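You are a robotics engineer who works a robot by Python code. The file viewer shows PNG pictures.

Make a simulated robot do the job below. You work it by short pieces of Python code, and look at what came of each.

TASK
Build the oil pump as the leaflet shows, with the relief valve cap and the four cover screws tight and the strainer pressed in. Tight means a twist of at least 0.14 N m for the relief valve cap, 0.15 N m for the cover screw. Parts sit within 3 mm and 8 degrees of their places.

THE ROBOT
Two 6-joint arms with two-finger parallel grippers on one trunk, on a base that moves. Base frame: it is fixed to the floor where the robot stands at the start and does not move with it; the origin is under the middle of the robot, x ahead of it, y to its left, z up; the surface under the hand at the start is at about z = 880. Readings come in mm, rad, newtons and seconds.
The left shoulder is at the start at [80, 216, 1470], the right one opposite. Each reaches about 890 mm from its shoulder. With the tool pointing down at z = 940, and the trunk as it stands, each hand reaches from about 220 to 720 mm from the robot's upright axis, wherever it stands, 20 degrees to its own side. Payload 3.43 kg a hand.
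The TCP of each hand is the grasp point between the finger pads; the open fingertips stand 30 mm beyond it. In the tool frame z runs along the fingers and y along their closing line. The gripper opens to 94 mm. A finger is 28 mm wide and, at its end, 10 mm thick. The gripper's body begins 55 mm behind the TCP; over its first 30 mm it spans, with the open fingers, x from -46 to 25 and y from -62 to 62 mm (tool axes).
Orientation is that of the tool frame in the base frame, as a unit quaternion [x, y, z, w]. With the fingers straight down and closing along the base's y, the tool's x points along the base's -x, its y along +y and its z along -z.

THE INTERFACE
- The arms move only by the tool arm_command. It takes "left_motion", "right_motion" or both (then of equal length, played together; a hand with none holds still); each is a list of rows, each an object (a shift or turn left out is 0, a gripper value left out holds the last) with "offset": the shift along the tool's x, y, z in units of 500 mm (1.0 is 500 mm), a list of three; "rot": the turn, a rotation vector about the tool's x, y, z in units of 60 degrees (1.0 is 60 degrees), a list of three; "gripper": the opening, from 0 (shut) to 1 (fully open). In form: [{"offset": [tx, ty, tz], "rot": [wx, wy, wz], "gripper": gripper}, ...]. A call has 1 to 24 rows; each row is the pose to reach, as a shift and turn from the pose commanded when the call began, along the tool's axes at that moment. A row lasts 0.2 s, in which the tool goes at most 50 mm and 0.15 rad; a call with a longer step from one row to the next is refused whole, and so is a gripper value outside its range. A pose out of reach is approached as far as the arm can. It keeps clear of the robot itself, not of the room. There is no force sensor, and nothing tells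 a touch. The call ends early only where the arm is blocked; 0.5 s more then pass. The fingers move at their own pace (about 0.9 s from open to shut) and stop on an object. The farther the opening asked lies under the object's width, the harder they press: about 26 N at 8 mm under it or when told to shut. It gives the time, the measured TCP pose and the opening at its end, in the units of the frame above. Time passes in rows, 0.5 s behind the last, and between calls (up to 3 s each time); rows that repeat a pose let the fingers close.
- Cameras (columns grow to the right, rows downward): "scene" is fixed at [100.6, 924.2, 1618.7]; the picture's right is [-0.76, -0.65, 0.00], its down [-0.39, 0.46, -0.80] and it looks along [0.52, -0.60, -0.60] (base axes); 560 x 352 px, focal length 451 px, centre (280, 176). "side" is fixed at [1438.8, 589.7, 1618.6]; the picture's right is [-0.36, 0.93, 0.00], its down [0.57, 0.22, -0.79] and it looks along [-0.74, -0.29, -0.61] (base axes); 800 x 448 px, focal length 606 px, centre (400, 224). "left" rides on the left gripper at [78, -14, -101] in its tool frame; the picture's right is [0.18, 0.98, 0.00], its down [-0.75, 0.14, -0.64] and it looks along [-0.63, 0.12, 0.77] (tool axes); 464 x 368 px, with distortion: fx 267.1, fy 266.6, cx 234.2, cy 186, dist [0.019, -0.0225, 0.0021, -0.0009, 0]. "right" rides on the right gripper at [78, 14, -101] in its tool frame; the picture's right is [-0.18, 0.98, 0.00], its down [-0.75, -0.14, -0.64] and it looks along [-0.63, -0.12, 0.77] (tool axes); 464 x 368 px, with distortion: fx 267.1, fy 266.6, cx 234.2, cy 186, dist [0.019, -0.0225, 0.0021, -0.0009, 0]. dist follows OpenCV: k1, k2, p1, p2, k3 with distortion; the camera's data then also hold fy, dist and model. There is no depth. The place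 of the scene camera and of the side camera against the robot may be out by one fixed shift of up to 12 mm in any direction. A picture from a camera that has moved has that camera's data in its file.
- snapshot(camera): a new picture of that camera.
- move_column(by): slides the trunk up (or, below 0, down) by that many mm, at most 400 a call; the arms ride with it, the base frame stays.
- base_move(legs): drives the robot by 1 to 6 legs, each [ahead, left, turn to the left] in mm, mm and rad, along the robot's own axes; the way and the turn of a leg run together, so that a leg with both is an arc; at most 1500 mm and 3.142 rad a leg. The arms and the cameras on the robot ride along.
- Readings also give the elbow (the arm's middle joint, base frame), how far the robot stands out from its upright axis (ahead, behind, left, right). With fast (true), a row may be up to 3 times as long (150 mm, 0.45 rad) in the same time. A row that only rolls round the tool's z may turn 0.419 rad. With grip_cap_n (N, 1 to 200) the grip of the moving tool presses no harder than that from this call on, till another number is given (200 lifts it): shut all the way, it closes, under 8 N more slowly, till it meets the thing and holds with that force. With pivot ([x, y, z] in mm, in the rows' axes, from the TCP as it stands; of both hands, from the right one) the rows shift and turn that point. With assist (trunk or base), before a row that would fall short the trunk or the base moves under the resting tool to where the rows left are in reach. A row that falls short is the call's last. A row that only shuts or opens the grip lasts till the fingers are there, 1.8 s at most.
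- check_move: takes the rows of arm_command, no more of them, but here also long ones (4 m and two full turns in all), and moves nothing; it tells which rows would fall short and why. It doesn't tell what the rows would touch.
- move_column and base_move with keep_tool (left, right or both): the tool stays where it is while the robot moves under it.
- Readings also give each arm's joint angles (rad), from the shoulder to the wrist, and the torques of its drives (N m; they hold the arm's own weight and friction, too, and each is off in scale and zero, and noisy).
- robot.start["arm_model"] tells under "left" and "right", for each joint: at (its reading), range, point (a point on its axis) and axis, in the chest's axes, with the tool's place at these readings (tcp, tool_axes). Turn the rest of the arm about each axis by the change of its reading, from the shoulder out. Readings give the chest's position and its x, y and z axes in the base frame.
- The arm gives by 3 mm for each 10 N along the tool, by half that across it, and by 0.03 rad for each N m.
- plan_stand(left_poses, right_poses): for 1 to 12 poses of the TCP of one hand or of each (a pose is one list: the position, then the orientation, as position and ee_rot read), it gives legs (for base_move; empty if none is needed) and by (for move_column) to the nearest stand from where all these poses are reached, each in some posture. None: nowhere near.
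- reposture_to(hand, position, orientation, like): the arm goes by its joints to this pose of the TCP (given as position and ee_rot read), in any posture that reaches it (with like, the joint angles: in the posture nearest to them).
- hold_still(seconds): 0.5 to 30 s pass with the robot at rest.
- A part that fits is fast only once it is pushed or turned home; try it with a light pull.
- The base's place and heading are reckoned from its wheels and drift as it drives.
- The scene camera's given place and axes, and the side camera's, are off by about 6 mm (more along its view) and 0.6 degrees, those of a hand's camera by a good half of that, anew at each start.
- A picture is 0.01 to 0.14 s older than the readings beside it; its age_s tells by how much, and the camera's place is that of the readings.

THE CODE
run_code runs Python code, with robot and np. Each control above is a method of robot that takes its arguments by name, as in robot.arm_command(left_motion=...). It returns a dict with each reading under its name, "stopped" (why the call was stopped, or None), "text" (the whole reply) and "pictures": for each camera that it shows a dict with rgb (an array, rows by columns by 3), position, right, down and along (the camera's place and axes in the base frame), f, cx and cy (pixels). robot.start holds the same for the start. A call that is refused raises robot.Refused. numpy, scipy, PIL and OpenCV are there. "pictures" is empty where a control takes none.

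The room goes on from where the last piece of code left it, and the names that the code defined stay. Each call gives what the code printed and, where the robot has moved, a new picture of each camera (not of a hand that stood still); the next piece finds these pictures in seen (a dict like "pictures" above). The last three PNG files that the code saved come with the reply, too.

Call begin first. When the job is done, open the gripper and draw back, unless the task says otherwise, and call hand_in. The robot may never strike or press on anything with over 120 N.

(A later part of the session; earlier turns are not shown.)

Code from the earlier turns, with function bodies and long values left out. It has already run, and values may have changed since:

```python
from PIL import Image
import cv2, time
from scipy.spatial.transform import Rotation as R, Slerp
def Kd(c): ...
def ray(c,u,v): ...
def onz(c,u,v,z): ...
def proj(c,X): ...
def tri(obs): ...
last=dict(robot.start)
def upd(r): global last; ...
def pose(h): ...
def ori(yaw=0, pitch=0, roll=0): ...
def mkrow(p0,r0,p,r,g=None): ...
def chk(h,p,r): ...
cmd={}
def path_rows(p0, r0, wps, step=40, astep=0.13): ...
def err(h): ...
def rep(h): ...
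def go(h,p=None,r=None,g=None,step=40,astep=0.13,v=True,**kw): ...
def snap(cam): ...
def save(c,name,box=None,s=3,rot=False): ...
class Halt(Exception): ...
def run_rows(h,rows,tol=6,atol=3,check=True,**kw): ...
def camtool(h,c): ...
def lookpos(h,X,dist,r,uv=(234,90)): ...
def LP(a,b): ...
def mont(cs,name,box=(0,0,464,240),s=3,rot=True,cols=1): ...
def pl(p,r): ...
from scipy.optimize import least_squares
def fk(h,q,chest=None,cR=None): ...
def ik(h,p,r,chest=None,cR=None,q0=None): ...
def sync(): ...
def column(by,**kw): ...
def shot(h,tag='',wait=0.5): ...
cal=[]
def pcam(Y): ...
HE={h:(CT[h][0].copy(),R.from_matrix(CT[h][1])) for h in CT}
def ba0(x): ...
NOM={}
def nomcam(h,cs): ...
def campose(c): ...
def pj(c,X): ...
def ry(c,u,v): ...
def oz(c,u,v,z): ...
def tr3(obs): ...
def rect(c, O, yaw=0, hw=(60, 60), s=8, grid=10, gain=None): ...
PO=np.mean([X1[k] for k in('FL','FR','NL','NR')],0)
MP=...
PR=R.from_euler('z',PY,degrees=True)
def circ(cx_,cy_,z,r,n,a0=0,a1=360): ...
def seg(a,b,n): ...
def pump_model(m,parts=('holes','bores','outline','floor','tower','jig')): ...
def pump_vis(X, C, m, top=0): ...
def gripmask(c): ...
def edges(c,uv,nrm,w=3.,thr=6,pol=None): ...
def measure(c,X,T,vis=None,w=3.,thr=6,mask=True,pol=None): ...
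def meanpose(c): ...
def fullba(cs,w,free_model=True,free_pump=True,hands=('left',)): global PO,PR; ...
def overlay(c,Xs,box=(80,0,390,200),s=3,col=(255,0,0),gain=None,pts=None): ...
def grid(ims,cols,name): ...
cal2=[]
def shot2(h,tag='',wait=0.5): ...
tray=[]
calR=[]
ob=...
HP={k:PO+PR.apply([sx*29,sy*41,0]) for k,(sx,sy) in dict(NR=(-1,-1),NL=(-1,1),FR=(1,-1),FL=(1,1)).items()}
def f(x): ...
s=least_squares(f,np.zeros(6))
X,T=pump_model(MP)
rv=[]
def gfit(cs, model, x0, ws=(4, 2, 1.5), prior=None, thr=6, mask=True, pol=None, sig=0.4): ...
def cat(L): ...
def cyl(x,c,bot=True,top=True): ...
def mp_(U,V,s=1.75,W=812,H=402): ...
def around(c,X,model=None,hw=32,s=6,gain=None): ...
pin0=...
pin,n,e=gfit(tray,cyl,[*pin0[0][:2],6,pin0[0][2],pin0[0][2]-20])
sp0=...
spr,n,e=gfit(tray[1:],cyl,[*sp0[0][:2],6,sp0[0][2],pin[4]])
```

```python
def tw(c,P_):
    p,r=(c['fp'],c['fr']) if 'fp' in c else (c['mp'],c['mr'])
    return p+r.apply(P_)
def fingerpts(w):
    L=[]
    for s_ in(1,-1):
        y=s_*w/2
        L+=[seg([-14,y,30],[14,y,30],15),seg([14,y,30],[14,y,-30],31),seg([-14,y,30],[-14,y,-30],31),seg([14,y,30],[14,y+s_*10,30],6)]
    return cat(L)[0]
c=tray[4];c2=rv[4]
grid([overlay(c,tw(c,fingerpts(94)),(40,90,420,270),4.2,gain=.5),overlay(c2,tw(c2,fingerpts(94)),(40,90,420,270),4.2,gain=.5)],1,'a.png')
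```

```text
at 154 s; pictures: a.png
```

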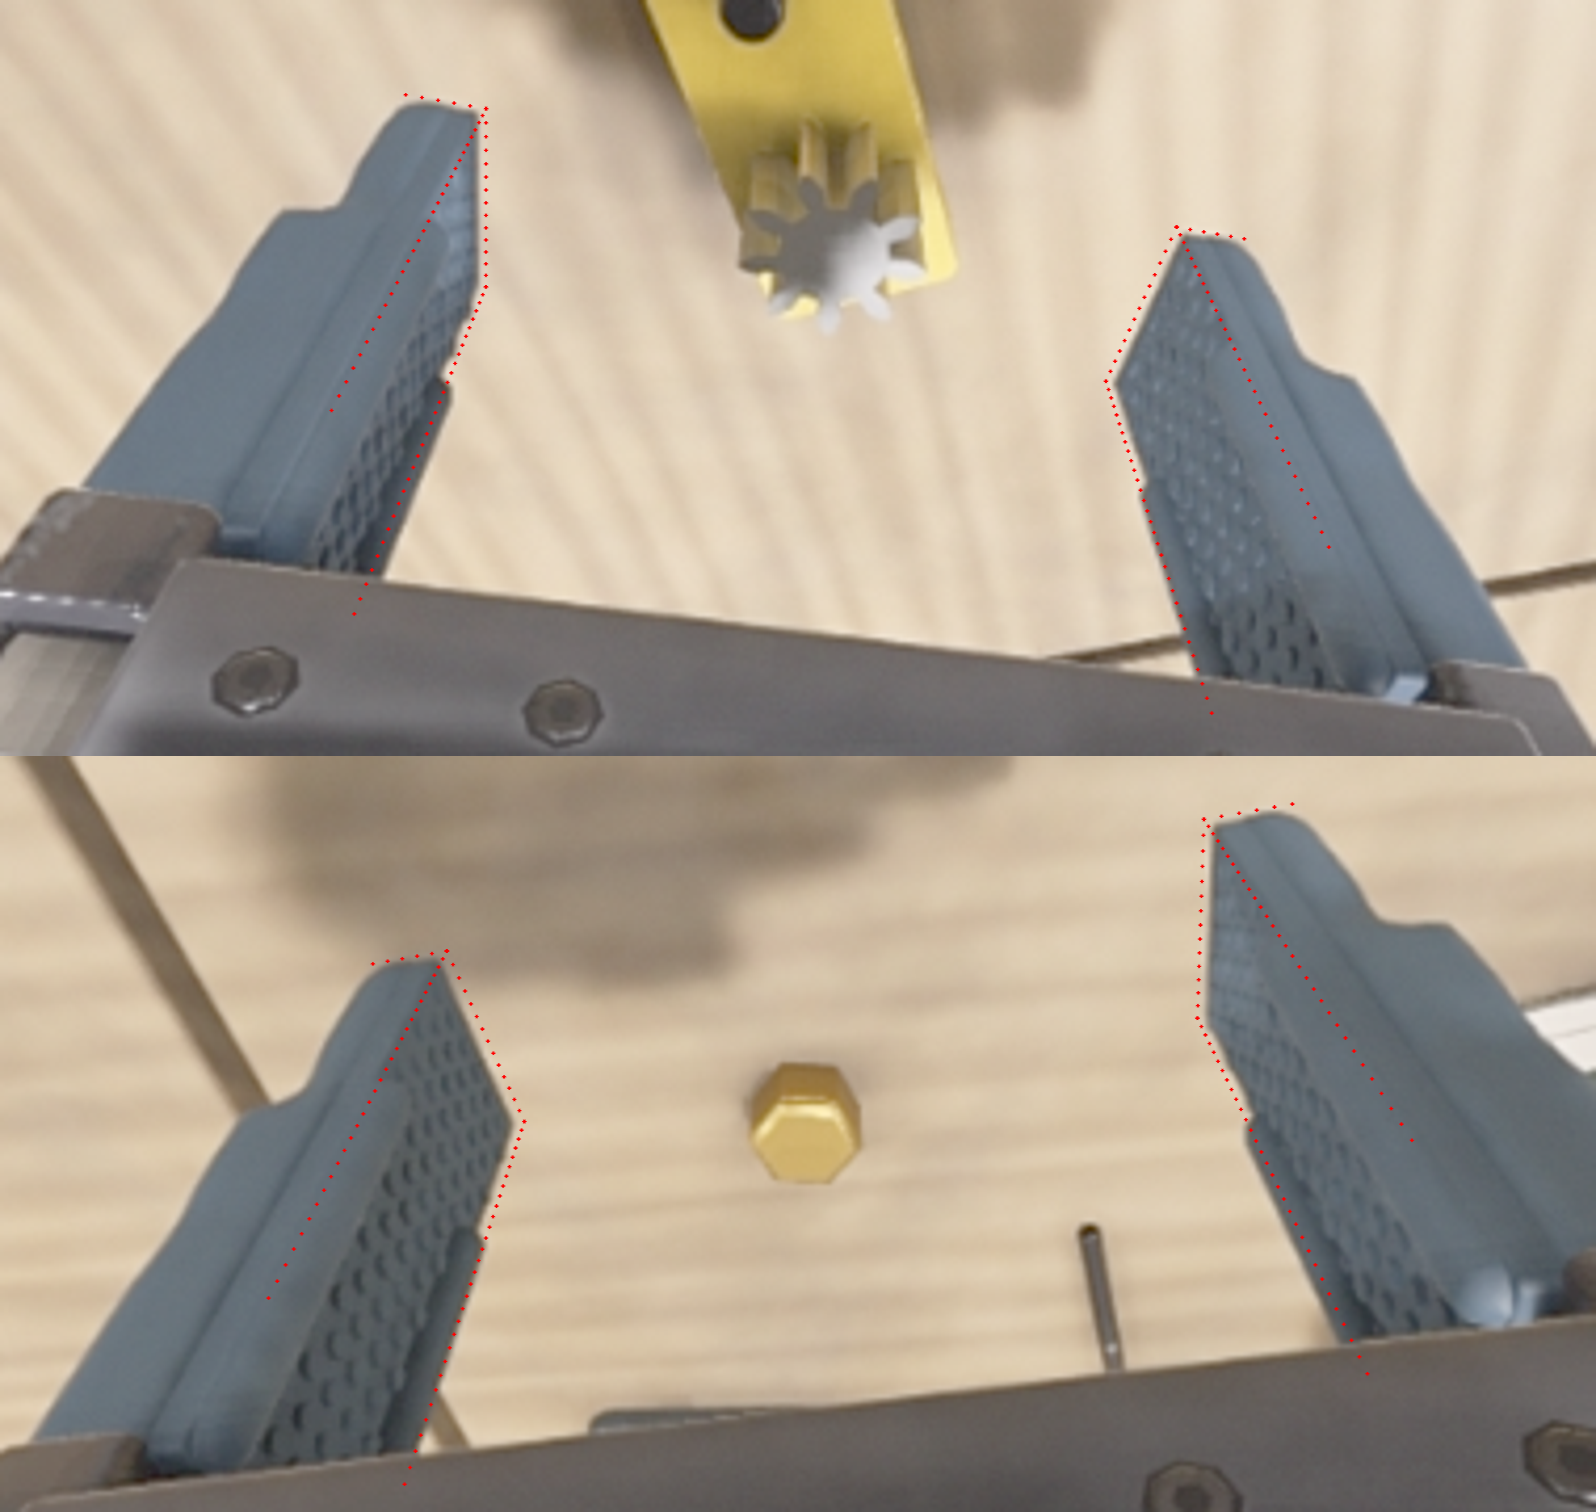

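```python
def loc(c,parts=('holes','bores','outline','floor','tower','jig'),ws=(3,1.5),model=None,v=False):
    X,T=pump_model(MP,parts) if model is None else model
    Xw=PO+PR.apply(X);Tw=PR.apply(T);d=np.zeros(6)
    def setp(d): c['fp']=c['mp']+d[:3];c['fr']=R.from_rotvec(d[3:]/200)*c['mr']
    for w in ws:
        setp(d);C=PR.inv().apply(campose(c)[0]-PO);i,uv,n=measure(c,Xw,Tw,pump_vis(X,C,MP),w)
        def f(d):
            setp(d);e=((pj(c,Xw[i])-uv)*n).sum(1)/0.35;e=np.sign(e)*np.sqrt(np.log1p(e*e));return np.r_[e,d[:3]/0.5,d[3:]/0.25]
        s=least_squares(f,d);d=s.x;setp(d)
    sd=np.sqrt(np.diag(np.linalg.inv(s.jac.T@s.jac)))
    if v: print('loc n',len(i),'d',d,'sd',sd[:3],'med',np.median(abs(s.fun)).round(2))
    return c['fp'],c['fr']
def grip(h,w,n=1,**kw):
    p,r=cmd[h];res=run_rows(h,[(p,r,w/94.)]*n,check=False,tol=15,atol=6,**kw);return last[h+'_width']
def shift(h,d,rv=None,**kw):
    p,r=cmd[h]
    if rv is not None: r=R.from_rotvec(np.radians(rv))*r
    return go(h,p+np.array(d,float),r,**kw)
def tilt(r,rt): return np.degrees((r*rt.inv()).as_rotvec())
go('right',[700,60,1030],ori(0),v=False)
go('left',[696.4,705.6,1000],ori(0),g=30/94)
go('left',[696.4,705.6,962],ori(0),step=20)
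c=shot2('left','pin');print(c['mp'],tilt(c['mr'],ori()))
save(c,'a.png',box=(150,40,320,210),s=6)
Image.fromarray(around(c,[*pin[:2],912],cyl([*pin[:2],5.3,920,900],c)[0],s=10,gain=.6)).save('b.png')
```

```text
left at [ 694.2  707.2 1000.5] err [-2.2  1.6  0.5] aerr [ 0.23 -0.11  0.34] w 29.8 q [0.386, 0.342, 0.0, 1.431, -0.002, -1.772, -0.487] t 156.5
left at [695.  707.5 961.9] err [-1.4  1.9 -0.1] aerr [ 0.    0.   -0.11] w 29.8 q [0.384, 0.337, 0.0, 1.321, -0.002, -1.658, -0.496] t 157.2
[694.57 706.94 962.09] [ 0.11 -0.11 -0.11]
at 158 s; pictures: scene, right, left, side, a.png, b.png
```

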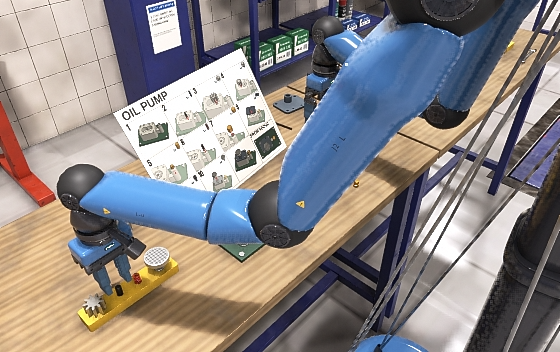

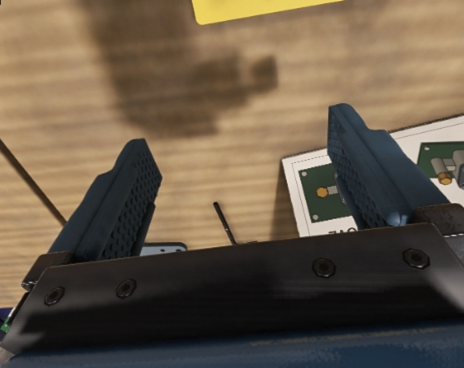

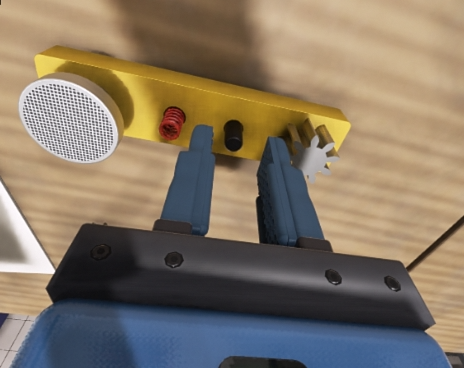

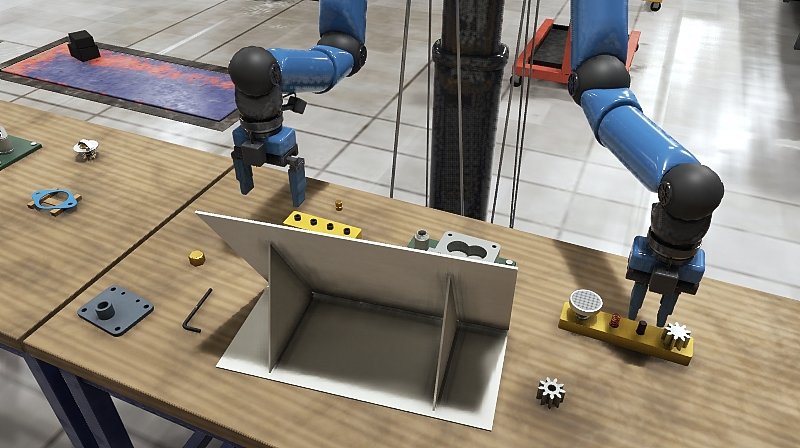

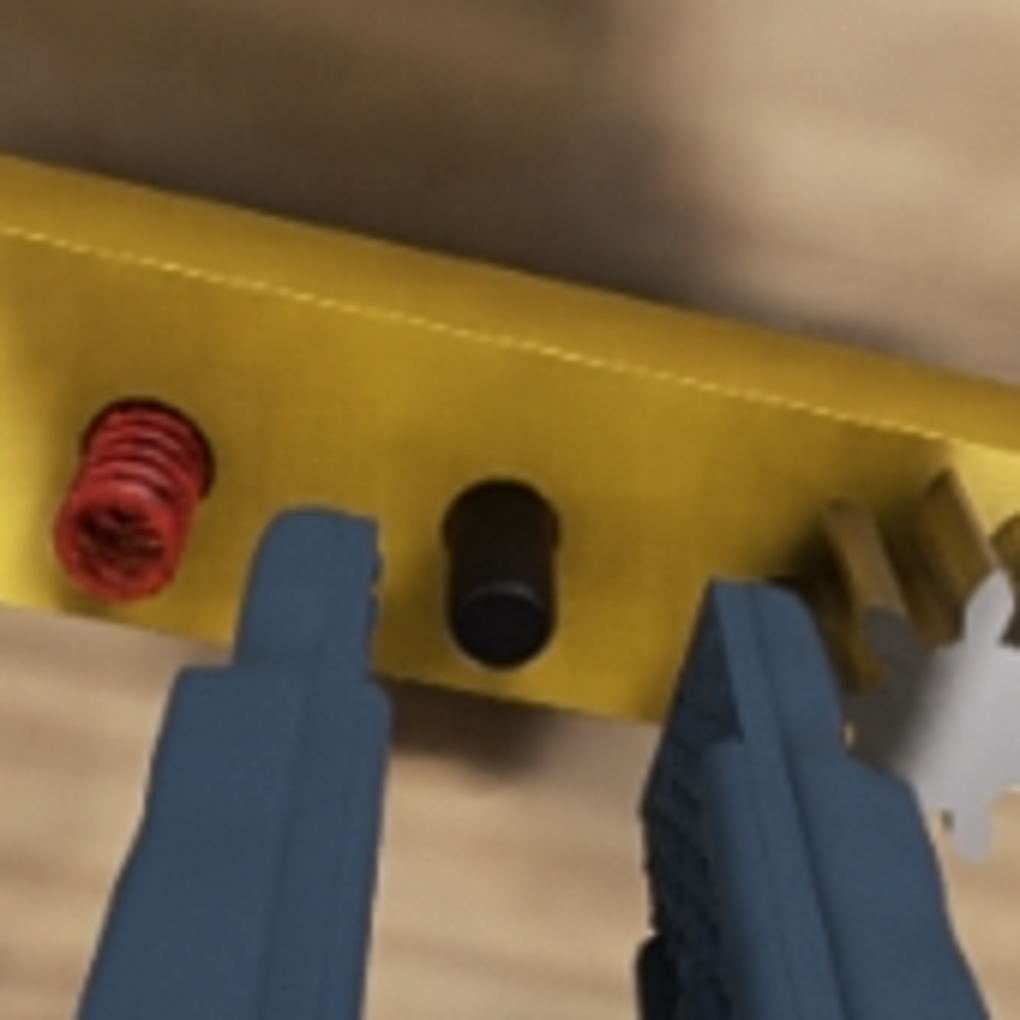

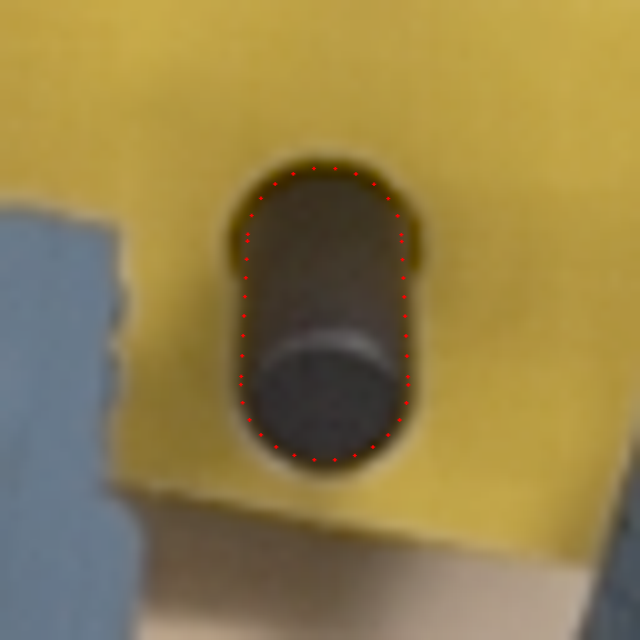

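```python
shift('left',[1.8,-1.3,-10],step=10)
shift('left',[0,0,-12.5],step=10)
c=shot2('left','pin');print(c['mp'],tilt(c['mr'],ori()))
print(grip('left',14));print(grip('left',0));
c1=shot2('left','pin');print(c1['mp'],tilt(c1['mr'],ori()),c1['w'])
grid([overlay(k,None,(170,90,300,210),6,gain=.6) for k in (c,c1)],2,'a.png')
```

```text
left at [696.8 706.3 951.9] err [-1.4  2.  -0.1] aerr [ 0.11 -0.11 -0.11] w 29.8 q [0.38, 0.344, 0.0, 1.281, -0.002, -1.623, -0.492] t 158.5
left at [696.5 703.8 939. ] err [-1.7 -0.5 -0.5] aerr [ 0.    0.   -0.11] w 29.8 q [0.38, 0.346, 0.0, 1.236, -0.002, -1.581, -0.49] t 159.3
[696.77 704.8  939.26] [ 0.16 -0.13 -0.1 ]
13.9
10.5
[696.31 705.82 939.5 ] [ 0.08  0.01 -0.11] 10.5
at 162 s; pictures: scene, left, side, a.png
```

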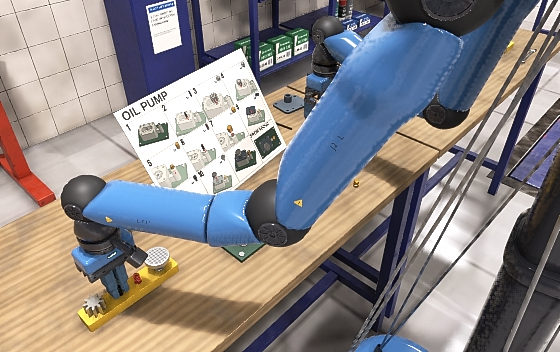

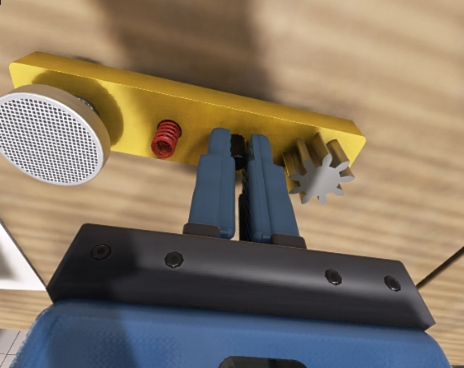

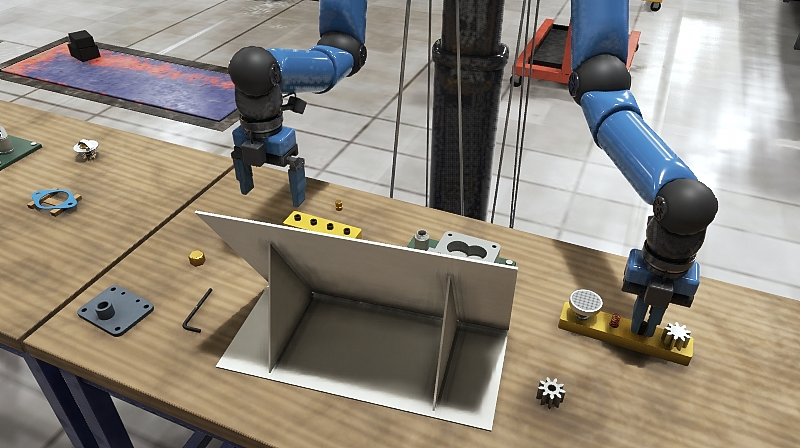

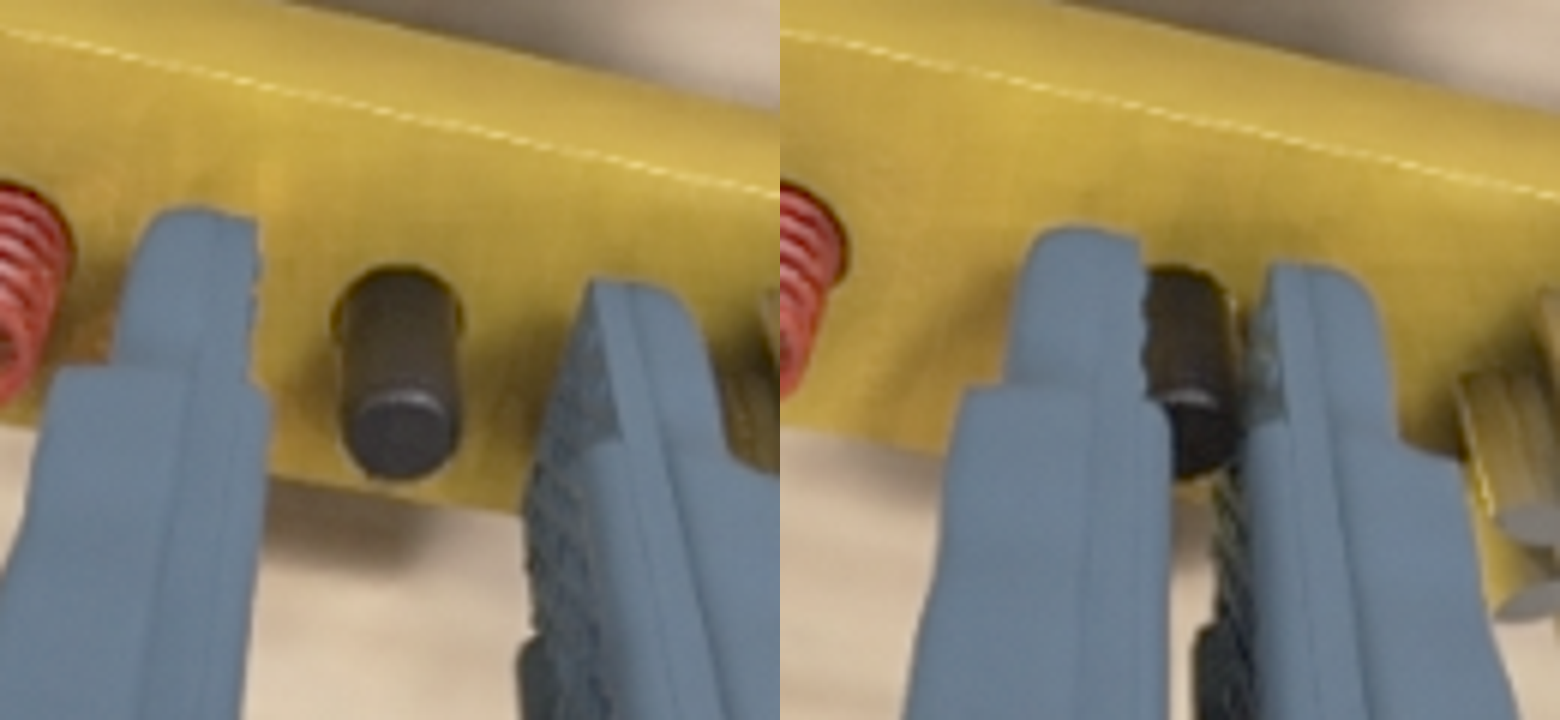

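```python
def W(x,y,z): return PO+PR.apply([x,y,z])
shift('left',[0,0,25],step=8);shift('left',[0,0,60])
go('left',W(0,-16,75),ori(0))
def observer(X,yaw=78,pitch=45,d=275,uv=(234,110)):
    rr=ori(yaw,pitch);return lookpos('right',X,d,rr,uv),rr
CT={h:(HE[h][0],HE[h][1].as_matrix()) for h in HE}
p,rr=observer(W(0,-16,20));print(p,chk('right',p,rr))
go('right',[640,160,1050],ori(40,25));go('right',p,rr)
cl=shot2('left','pin');cr=shot2('right','pin',0);loc(cl,v=True);loc(cr,v=True)
X,T=pump_model(MP)
grid([overlay(cl,PO+PR.apply(X),(120,30,350,200),4,gain=.7),overlay(cr,PO+PR.apply(X),(150,20,320,190),4,gain=.7)],2,'a.png')
print(PR.inv().apply(cl['fp']-PO),tilt(cl['fr'],ori()))
```

```text
left at [696.5 705.9 964.3] err [-1.7  1.6 -0.2] aerr [ 0.    0.   -0.11] w 10.5 q [0.38, 0.34, 0.0, 1.326, -0.002, -1.665, -0.49] t 163.1
left at [ 696.2  705.6 1024.9] err [-2.   1.3  0.4] aerr [ 0.    0.   -0.11] w 10.5 q [0.38, 0.353, 0.0, 1.499, -0.002, -1.85, -0.492] t 164.1
left at [ 642.6  388.9 1009.8] err [-1.71 -0.08 -3.53] aerr [ 0.    0.   -0.11] w 10.5 q [-0.356, 0.079, 0.0, 1.824, -0.003, -1.902, 0.244] t 166.5
[ 608.01  259.78 1042.81] every row is in reach
right at [ 639.6  158.3 1051.2] err [-0.4 -1.7  1.2] aerr [ 0.1  -0.29  0.  ] w 93.9 q [-0.091, -0.248, 0.0, 2.22, 0.204, -1.578, -0.457] t 168.4
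right at [ 606.9  259.9 1043. ] err [-1.11  0.12  0.19] aerr [-0.25 -0.28  0.02] w 93.9 q [-0.148, -0.255, 0.0, 2.073, 0.686, -1.435, -1.066] t 170.1
loc n 290 d [ 0.12  0.83  1.11  0.16  0.14 -0.06] sd [0.07 0.07 0.07] med 0.33
loc n 265 d [-0.03 -0.02  0.01 -0.16 -0.43  0.04] sd [0.16 0.21 0.17] med 0.36
[ -1.96 -15.39  72.75] [ 0.17  0.05 -0.1 ]
at 171 s; pictures: scene, right, left, side, a.png
```

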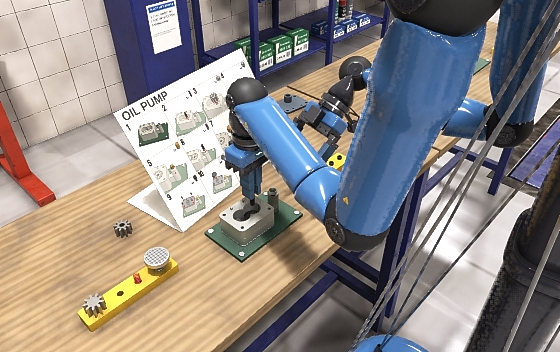

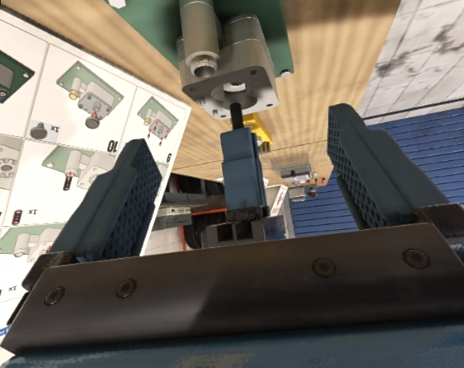

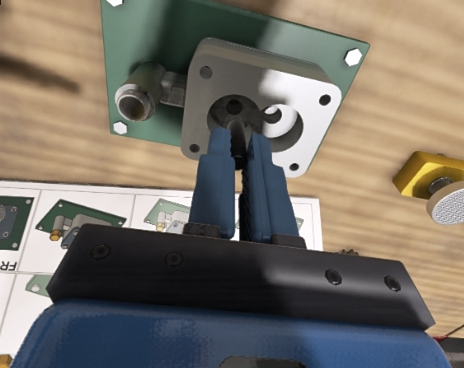

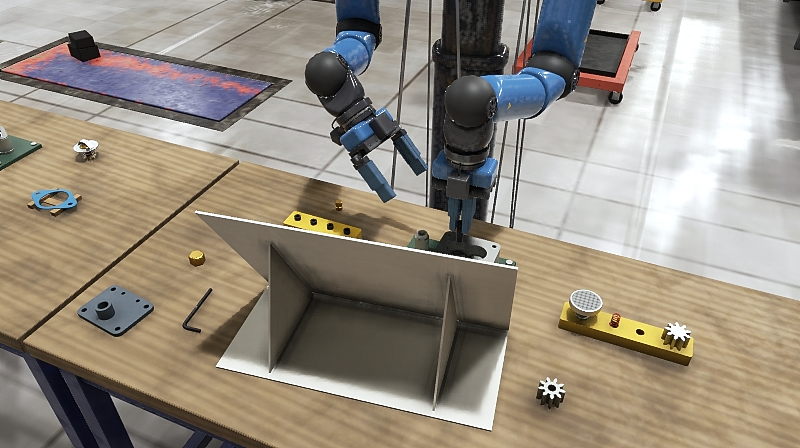

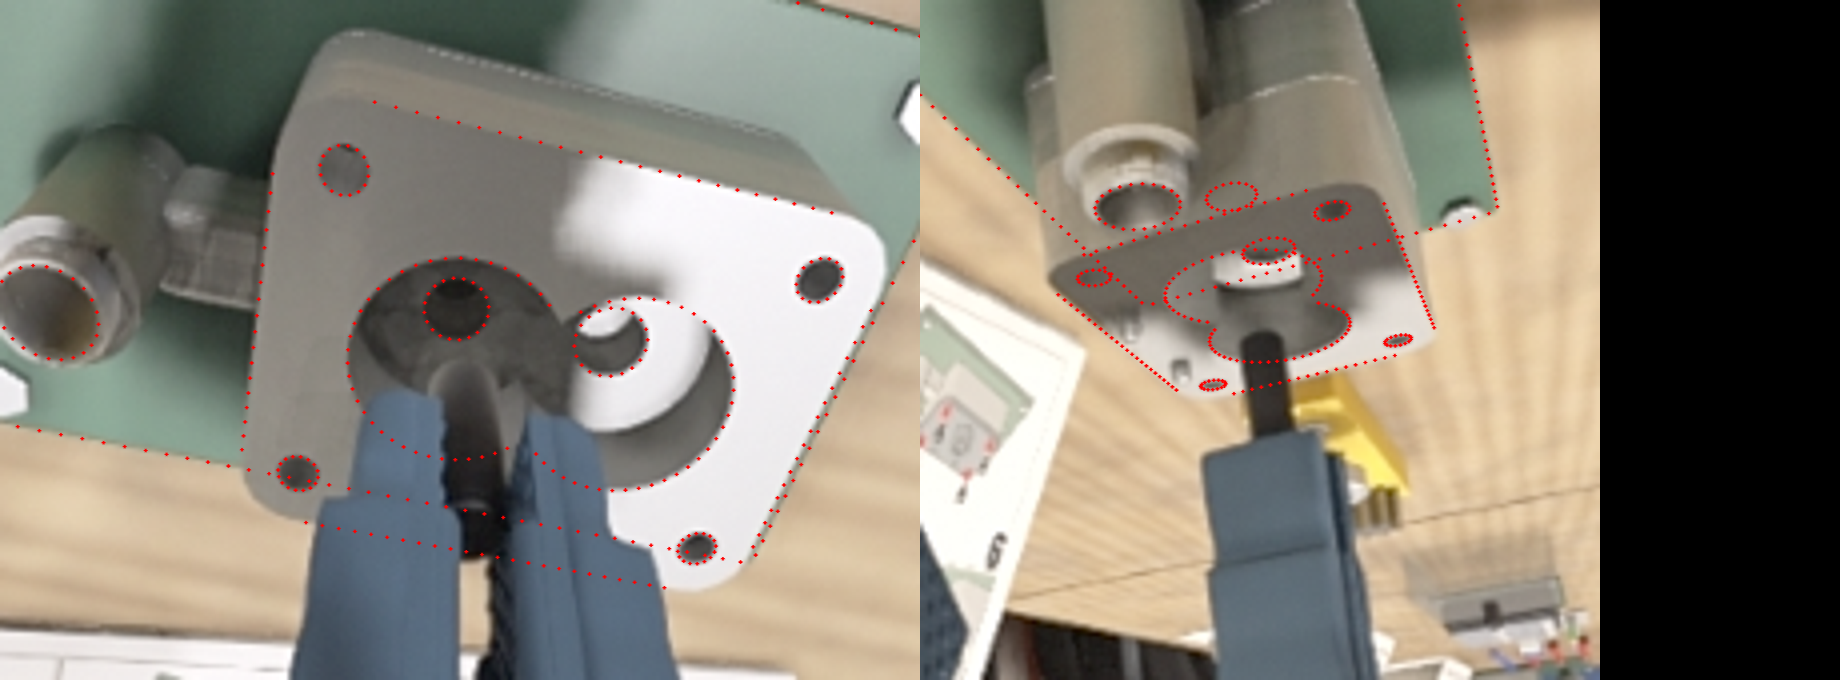

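```python
def tcyl(B,ax,r,l0,l1,c,end=True,n=12):
    # B end centre, ax unit axis pointing from the end into the part; side lines from l0 to l1
    C=campose(c)[0];d=B-C;d=d-ax*(d@ax);dist=np.linalg.norm(d);e1=d/dist;e2=np.cross(ax,e1);da=np.arccos(-r/dist)
    L=[]
    for s_ in(1,-1):
        o=r*(e1*np.cos(da)+s_*e2*np.sin(da));L.append(seg(B+o+ax*l0,B+o+ax*l1,n))
    if end:
        a=np.linspace(da+.3,2*np.pi-da-.3,10) if (C-B)@ax>0 else np.linspace(-da+.3,da-.3,10)
        L.append((B+r*(np.outer(np.cos(a),e1)+np.outer(np.sin(a),e2)),np.outer(-np.sin(a),e1)+np.outer(np.cos(a),e2)))
    return cat(L)
def held(ch,x,l0,l1,c,**k):
    # x: dx,dy,L,tx,ty,r in the tool frame of picture ch
    B=tw(ch,x[:3]);a=np.array([x[3]/100,x[4]/100,-1]);a=ch['fr'].apply(a/np.linalg.norm(a));return tcyl(B,a,x[5],l0,l1,c,**k)
m=lambda x,c: held(cl,x,1,24,c)
xp,n,e=gfit([cl,cr],m,[0,0,57,0,0,5.5],prior=[2,.3,4,3,.5,.5],mask=False,thr=4);print(xp,n,e)
grid([around(c,tw(cl,[0,0,45]),m(xp,c)[0],hw=30,s=12,gain=.6) for c in (cl,cr)],2,'a.png')
```

```text
[ 0.57 -0.61 58.56  0.1   2.75  5.63] 63 0.13691869060195483
at 171 s; pictures: a.png
```

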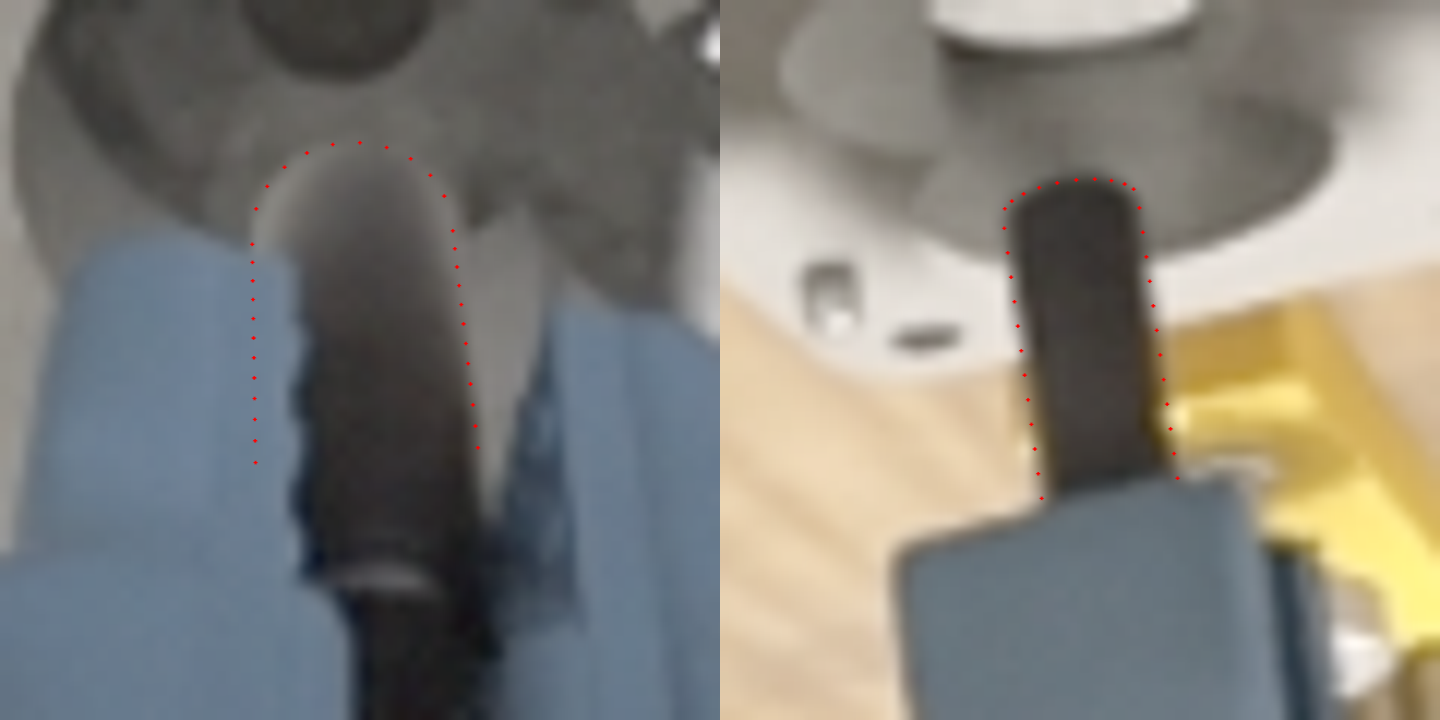

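```python
def tight(c,d=3):
    im=cv2.GaussianBlur(c['rgb'],(3,3),0).astype(int)
    blue=((im[...,2]>im[...,0]+9)&(im[...,2]>im[...,1]+3)).astype(np.uint8)
    blue=cv2.morphologyEx(blue,cv2.MORPH_OPEN,np.ones((3,3),np.uint8))
    c['mk']=cv2.dilate(blue,np.ones((d,d),np.uint8))>0
tight(cl);tight(cr)
xp,n,e=gfit([cl,cr],m,[0.5,0,58.5,0,0,5.6],ws=(2,1.5),prior=[2,.5,4,3,1,.5],thr=4);print(xp,n,e)
def Pf(X): return PR.inv().apply(np.asarray(X)-PO)
def servo(h,tip,target,rt=None,parts=('holes','bores','outline','tower','jig'),n=4,tol=0.2,model=None,zt=0.5,gain=1.0):
    # tip in the tool frame, target in the pump frame
    for i in range(n+1):
        c=shot2(h,'servo');loc(c,parts,model=model)
        T_=Pf(tw(c,tip));e=np.array(target)-T_
        a=np.zeros(3) if rt is None else tilt(rt,c['fr'])
        print(' tip',T_,'tilt',-a)
        if (np.hypot(*e[:2])<tol and abs(e[2])<zt and np.abs(a).max()<0.3) or i==n: break
        p,r=cmd[h];dR=R.from_rotvec(np.radians(a)*(np.abs(a).max()>0.2))
        go(h,p+gain*PR.apply(e)+r.apply(tip)-(dR*r).apply(tip),dR*r,step=10,v=False)
    return c
tip=xp[:3].copy()
c=servo('left',tip,[0,-16,5],ori(0))
c=servo('left',tip,[0,-16,-21],ori(0))
cr=shot2('right','pin',0)
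grid([around(c,W(0,-16,-15),W(0,-16,0)+circ(0,0,-24.3,6.4,24)[0],hw=30,s=12,gain=.5),around(cr,W(0,-16,0),None,hw=45,s=8,gain=.7)],2,'a.png')
```

```text
[ 0.58 -0.57 58.59  0.01  2.53  5.62] 61 0.13977914200496344
 tip [ -2.65 -15.86  14.18] tilt [ 0.18  0.01 -0.1 ]
 tip [  0.46 -15.21   5.2 ] tilt [ 0.18 -0.   -0.11]
 tip [ -0.14 -15.88   5.75] tilt [ 0.19  0.01 -0.12]
 tip [  0.05 -15.86   5.36] tilt [ 0.19 -0.05 -0.13]
 tip [  0.04 -15.85   5.36] tilt [ 0.19 -0.02 -0.13]
 tip [  0.66 -15.84 -20.78] tilt [ 0.15  0.04 -0.12]
 tip [ -0.52 -15.81 -21.19] tilt [ 0.16  0.   -0.11]
 tip [  0.25 -16.53 -20.51] tilt [ 0.16  0.03 -0.11]
 tip [  0.27 -16.53 -20.53] tilt [ 0.17  0.03 -0.11]
at 179 s; pictures: scene, left, side, a.png
```

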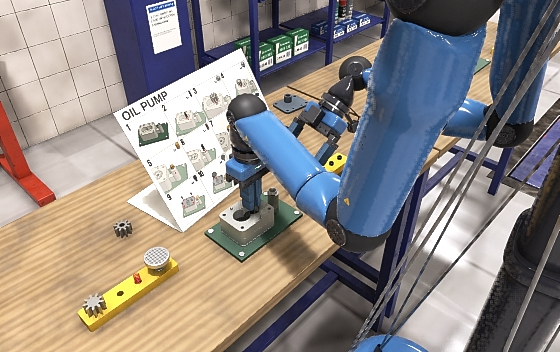

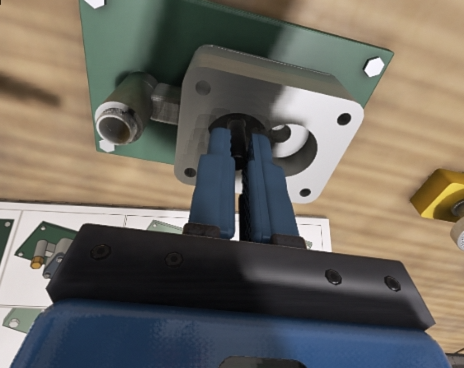

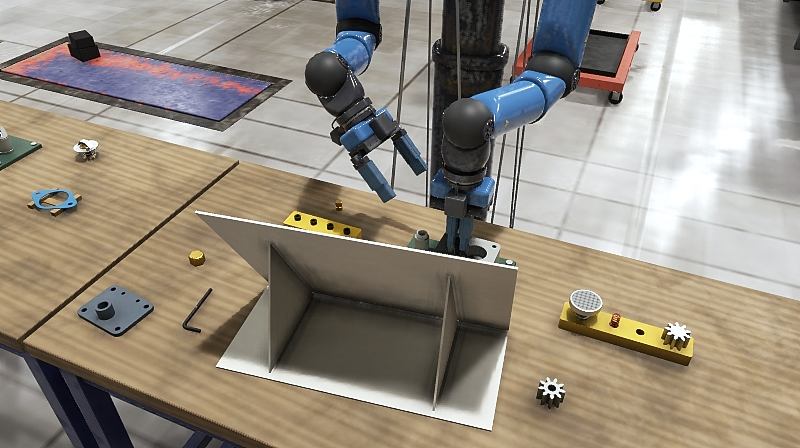

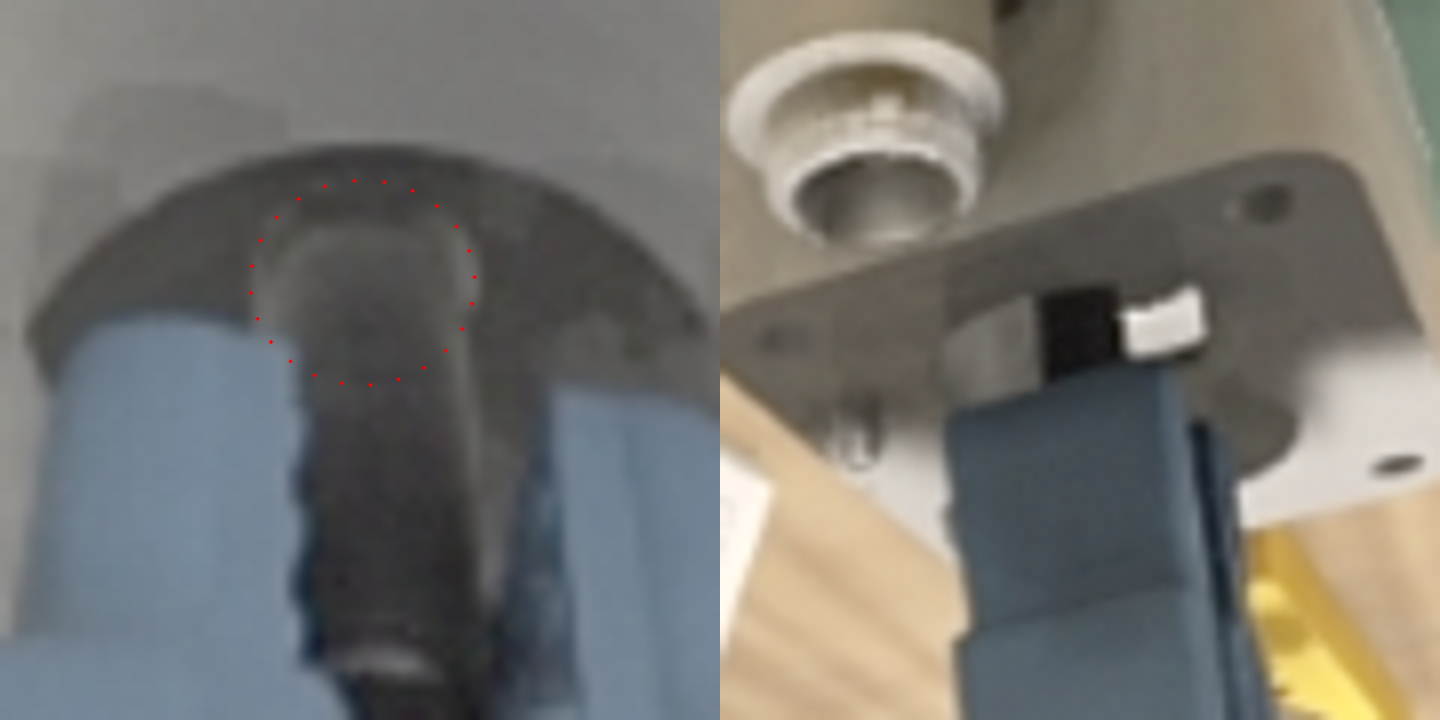

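```python
def probe(h,tip,dz,n,parts=('holes','bores','outline','tower','jig'),model=None,lag=1.0,d=(0,0)):
    c=shot2(h,'probe',0);loc(c,parts,model=model);z0=Pf(tw(c,tip))[2];zc=cmd[h][0][2]
    for i in range(n):
        shift(h,[d[0],d[1],dz],v=False,step=5,tol=15,atol=5);c=shot2(h,'probe');loc(c,parts,model=model);T_=Pf(tw(c,tip))
        lagz=T_[2]-(z0+cmd[h][0][2]-zc)
        print(' tip',T_,'lag %.2f'%lagz,'tilt',tilt(c['fr'],cmd[h][1]),'w',c['w'],'tq',last[h+'_joint torques'])
        if lagz>lag:break
    return c
c=probe('left',tip,-2,5)
cr=shot2('right','pin',0)
grid([around(c,W(0,-16,-15),W(0,-16,0)+circ(0,0,-24.3,6.4,24)[0],hw=30,s=12,gain=.5),around(cr,W(0,-16,0),None,hw=45,s=8,gain=.7)],2,'a.png')
```

```text
tip [  0.6  -16.5  -22.45] lag 0.09 tilt [ 0.17 -0.03 -0.11] w 10.5 tq [-0.8, 9.03, -0.27, 6.87, 0.06, -0.15, 0.04]
 tip [ -0.24 -16.45 -24.25] lag 0.28 tilt [ 0.16  0.01 -0.11] w 10.5 tq [-0.75, 9.67, -0.19, 6.4, 0.06, -0.1, 0.02]
 tip [ -0.03 -16.44 -26.63] lag -0.10 tilt [ 0.18 -0.01 -0.1 ] w 10.5 tq [-0.71, 8.85, -0.23, 6.56, 0.06, -0.1, 0.03]
 tip [ -0.4  -16.72 -28.28] lag 0.25 tilt [ 0.22 -0.04 -0.11] w 10.5 tq [-1.13, 8.93, 0.11, 6.38, 0.28, -0.17, 0.04]
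 tip [ -0.36 -16.73 -28.94] lag 1.59 tilt [ 0.11 -0.12 -0.13] w 10.5 tq [-0.88, 7.96, -0.38, 5.18, 0.21, -0.03, 0.06]
at 184 s; pictures: scene, left, side, a.png
```

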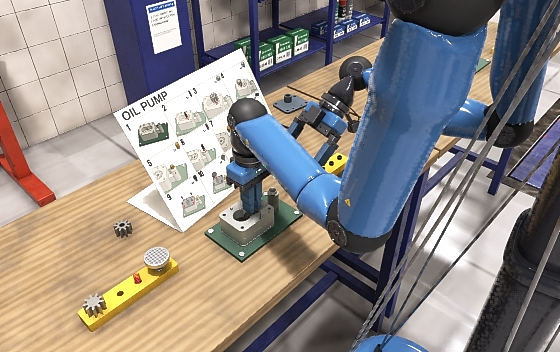

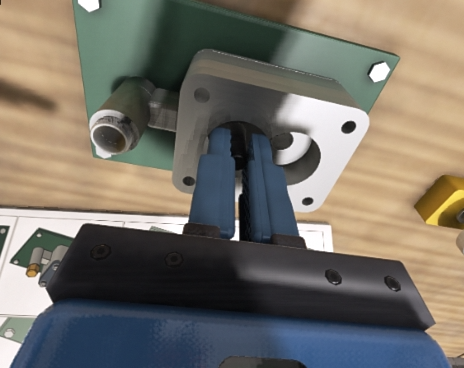

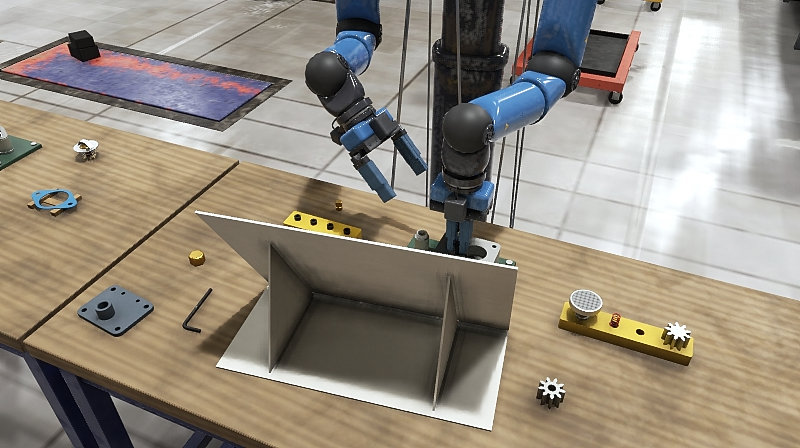

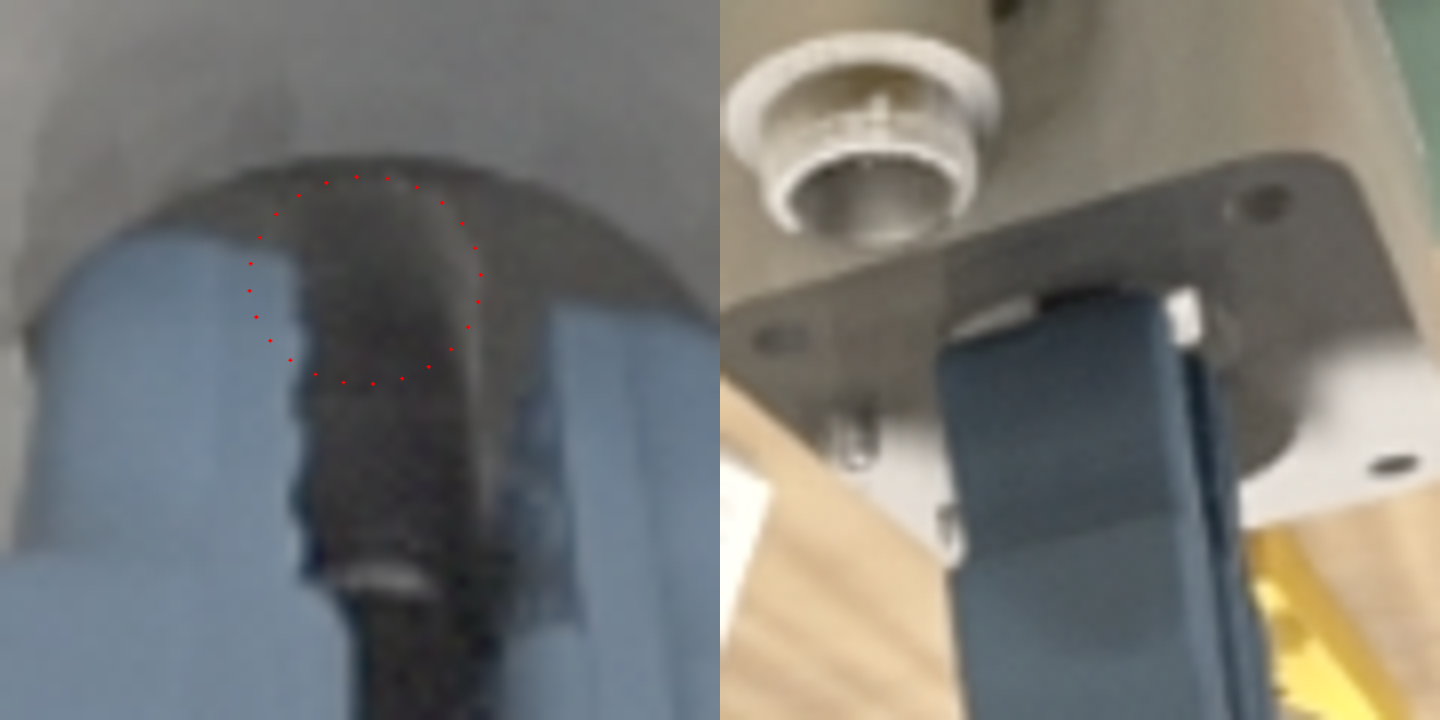

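```python
shift('left',[0,0,2],v=False)
print(grip('left',14));c=shot2('left','pin');loc(c)
print(grip('left',24));shift('left',[0,0,35],step=15,v=False);go('left',W(25,-10,65),g=60/94)
c2=shot2('left','pin');loc(c2,('holes','bores','outline','tower','jig'));cr=shot2('right','pin',0);loc(cr)
grid([around(c,W(0,-16,-10),None,hw=30,s=8,gain=.5),around(c2,W(0,-16,0),W(0,-16,0)+circ(0,0,0,5.6,16)[0],hw=40,s=6,gain=.5),around(cr,W(0,-16,0),W(0,-16,0)+circ(0,0,0,5.6,16)[0],hw=30,s=8,gain=.7)],3,'a.png')
```

```text
13.5
23.8
left at [ 667.8  395.6 1003.2] err [-1.72  1.54 -0.13] aerr [ 0.11 -0.11 -0.23] w 59.5 q [-0.328, 0.136, 0.0, 1.728, -0.003, -1.864, 0.215] t 188.7
at 189 s; pictures: scene, left, side, a.png
```

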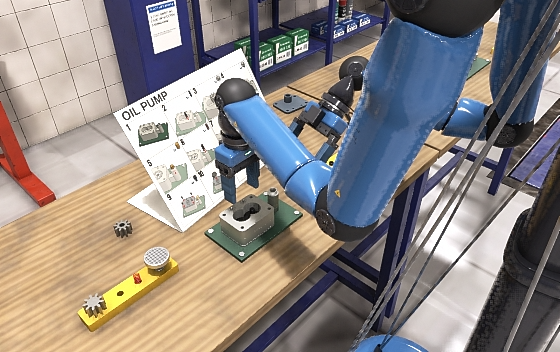

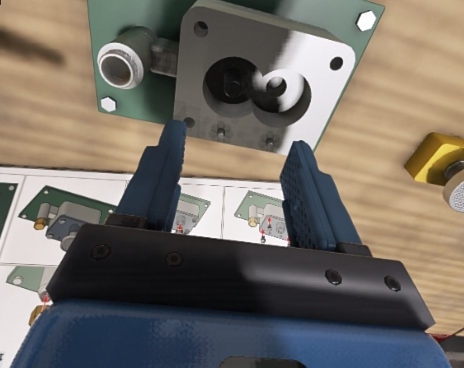

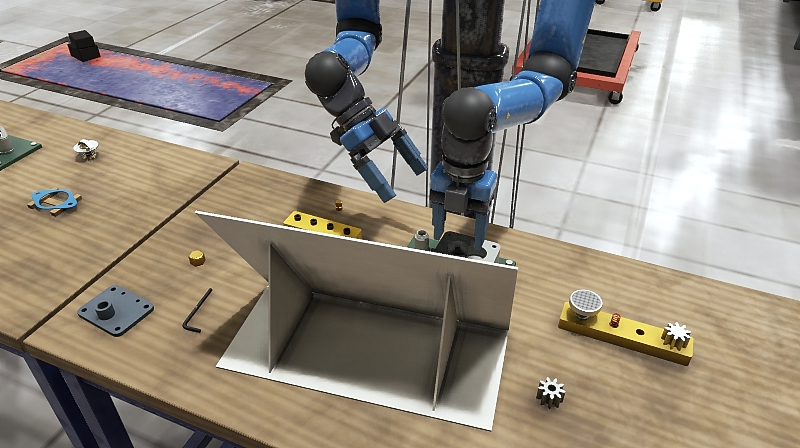

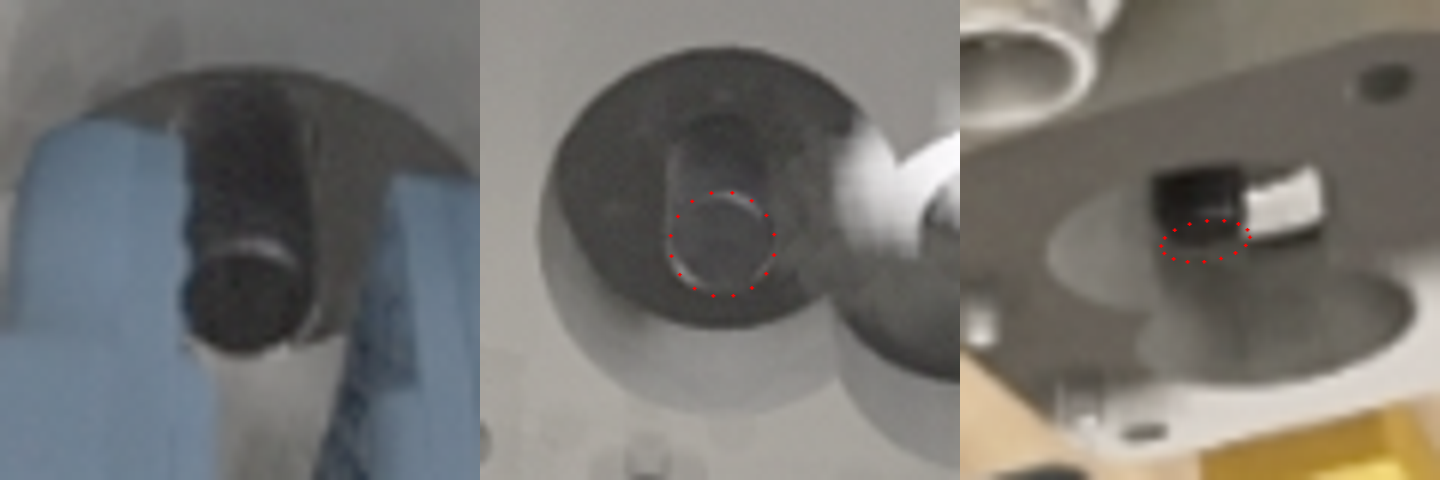

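```python
def pc(x,y,z,r,n=24,a0=0,a1=360):
    X,T=circ(x,y,z,r,n,a0,a1);return PO+PR.apply(X),PR.apply(T)
ims=[]
for cc in (cal[12],cal[13],cal[15]):
    for yy,r_ in((-16,6.39),(16,7.37)):
        ims.append(around(cc,W(0,yy,-28),np.vstack([pc(0,yy,z,r_,40)[0] for z in (-38,)]),hw=18,s=12))
grid(ims,3,'a.png')
print([ (z,np.round(pj(cr,W(0,-16+5.6,z)),1)) for z in (0,-1,-2,-3)])
x,n,e=gfit([c,c2,cr],lambda x,c:pc(x[0],x[1],x[2],5.4),[0,-16,-2],ws=(1.5,1),mask=False,thr=3);print(x,n,e)
grid([around(k,W(0,-16,0),pc(*x,5.4)[0],hw=20,s=12,gain=.5) for k in (c,c2,cr)],3,'b.png')
```

```text
[(0, array([231.9,  93.9])), (-1, array([231.8,  92.9])), (-2, array([231.7,  92. ])), (-3, array([231.6,  91.1]))]
[  0.3  -15.75  -2.27] 66 0.33408044312466223
at 189 s; pictures: a.png, b.png
```

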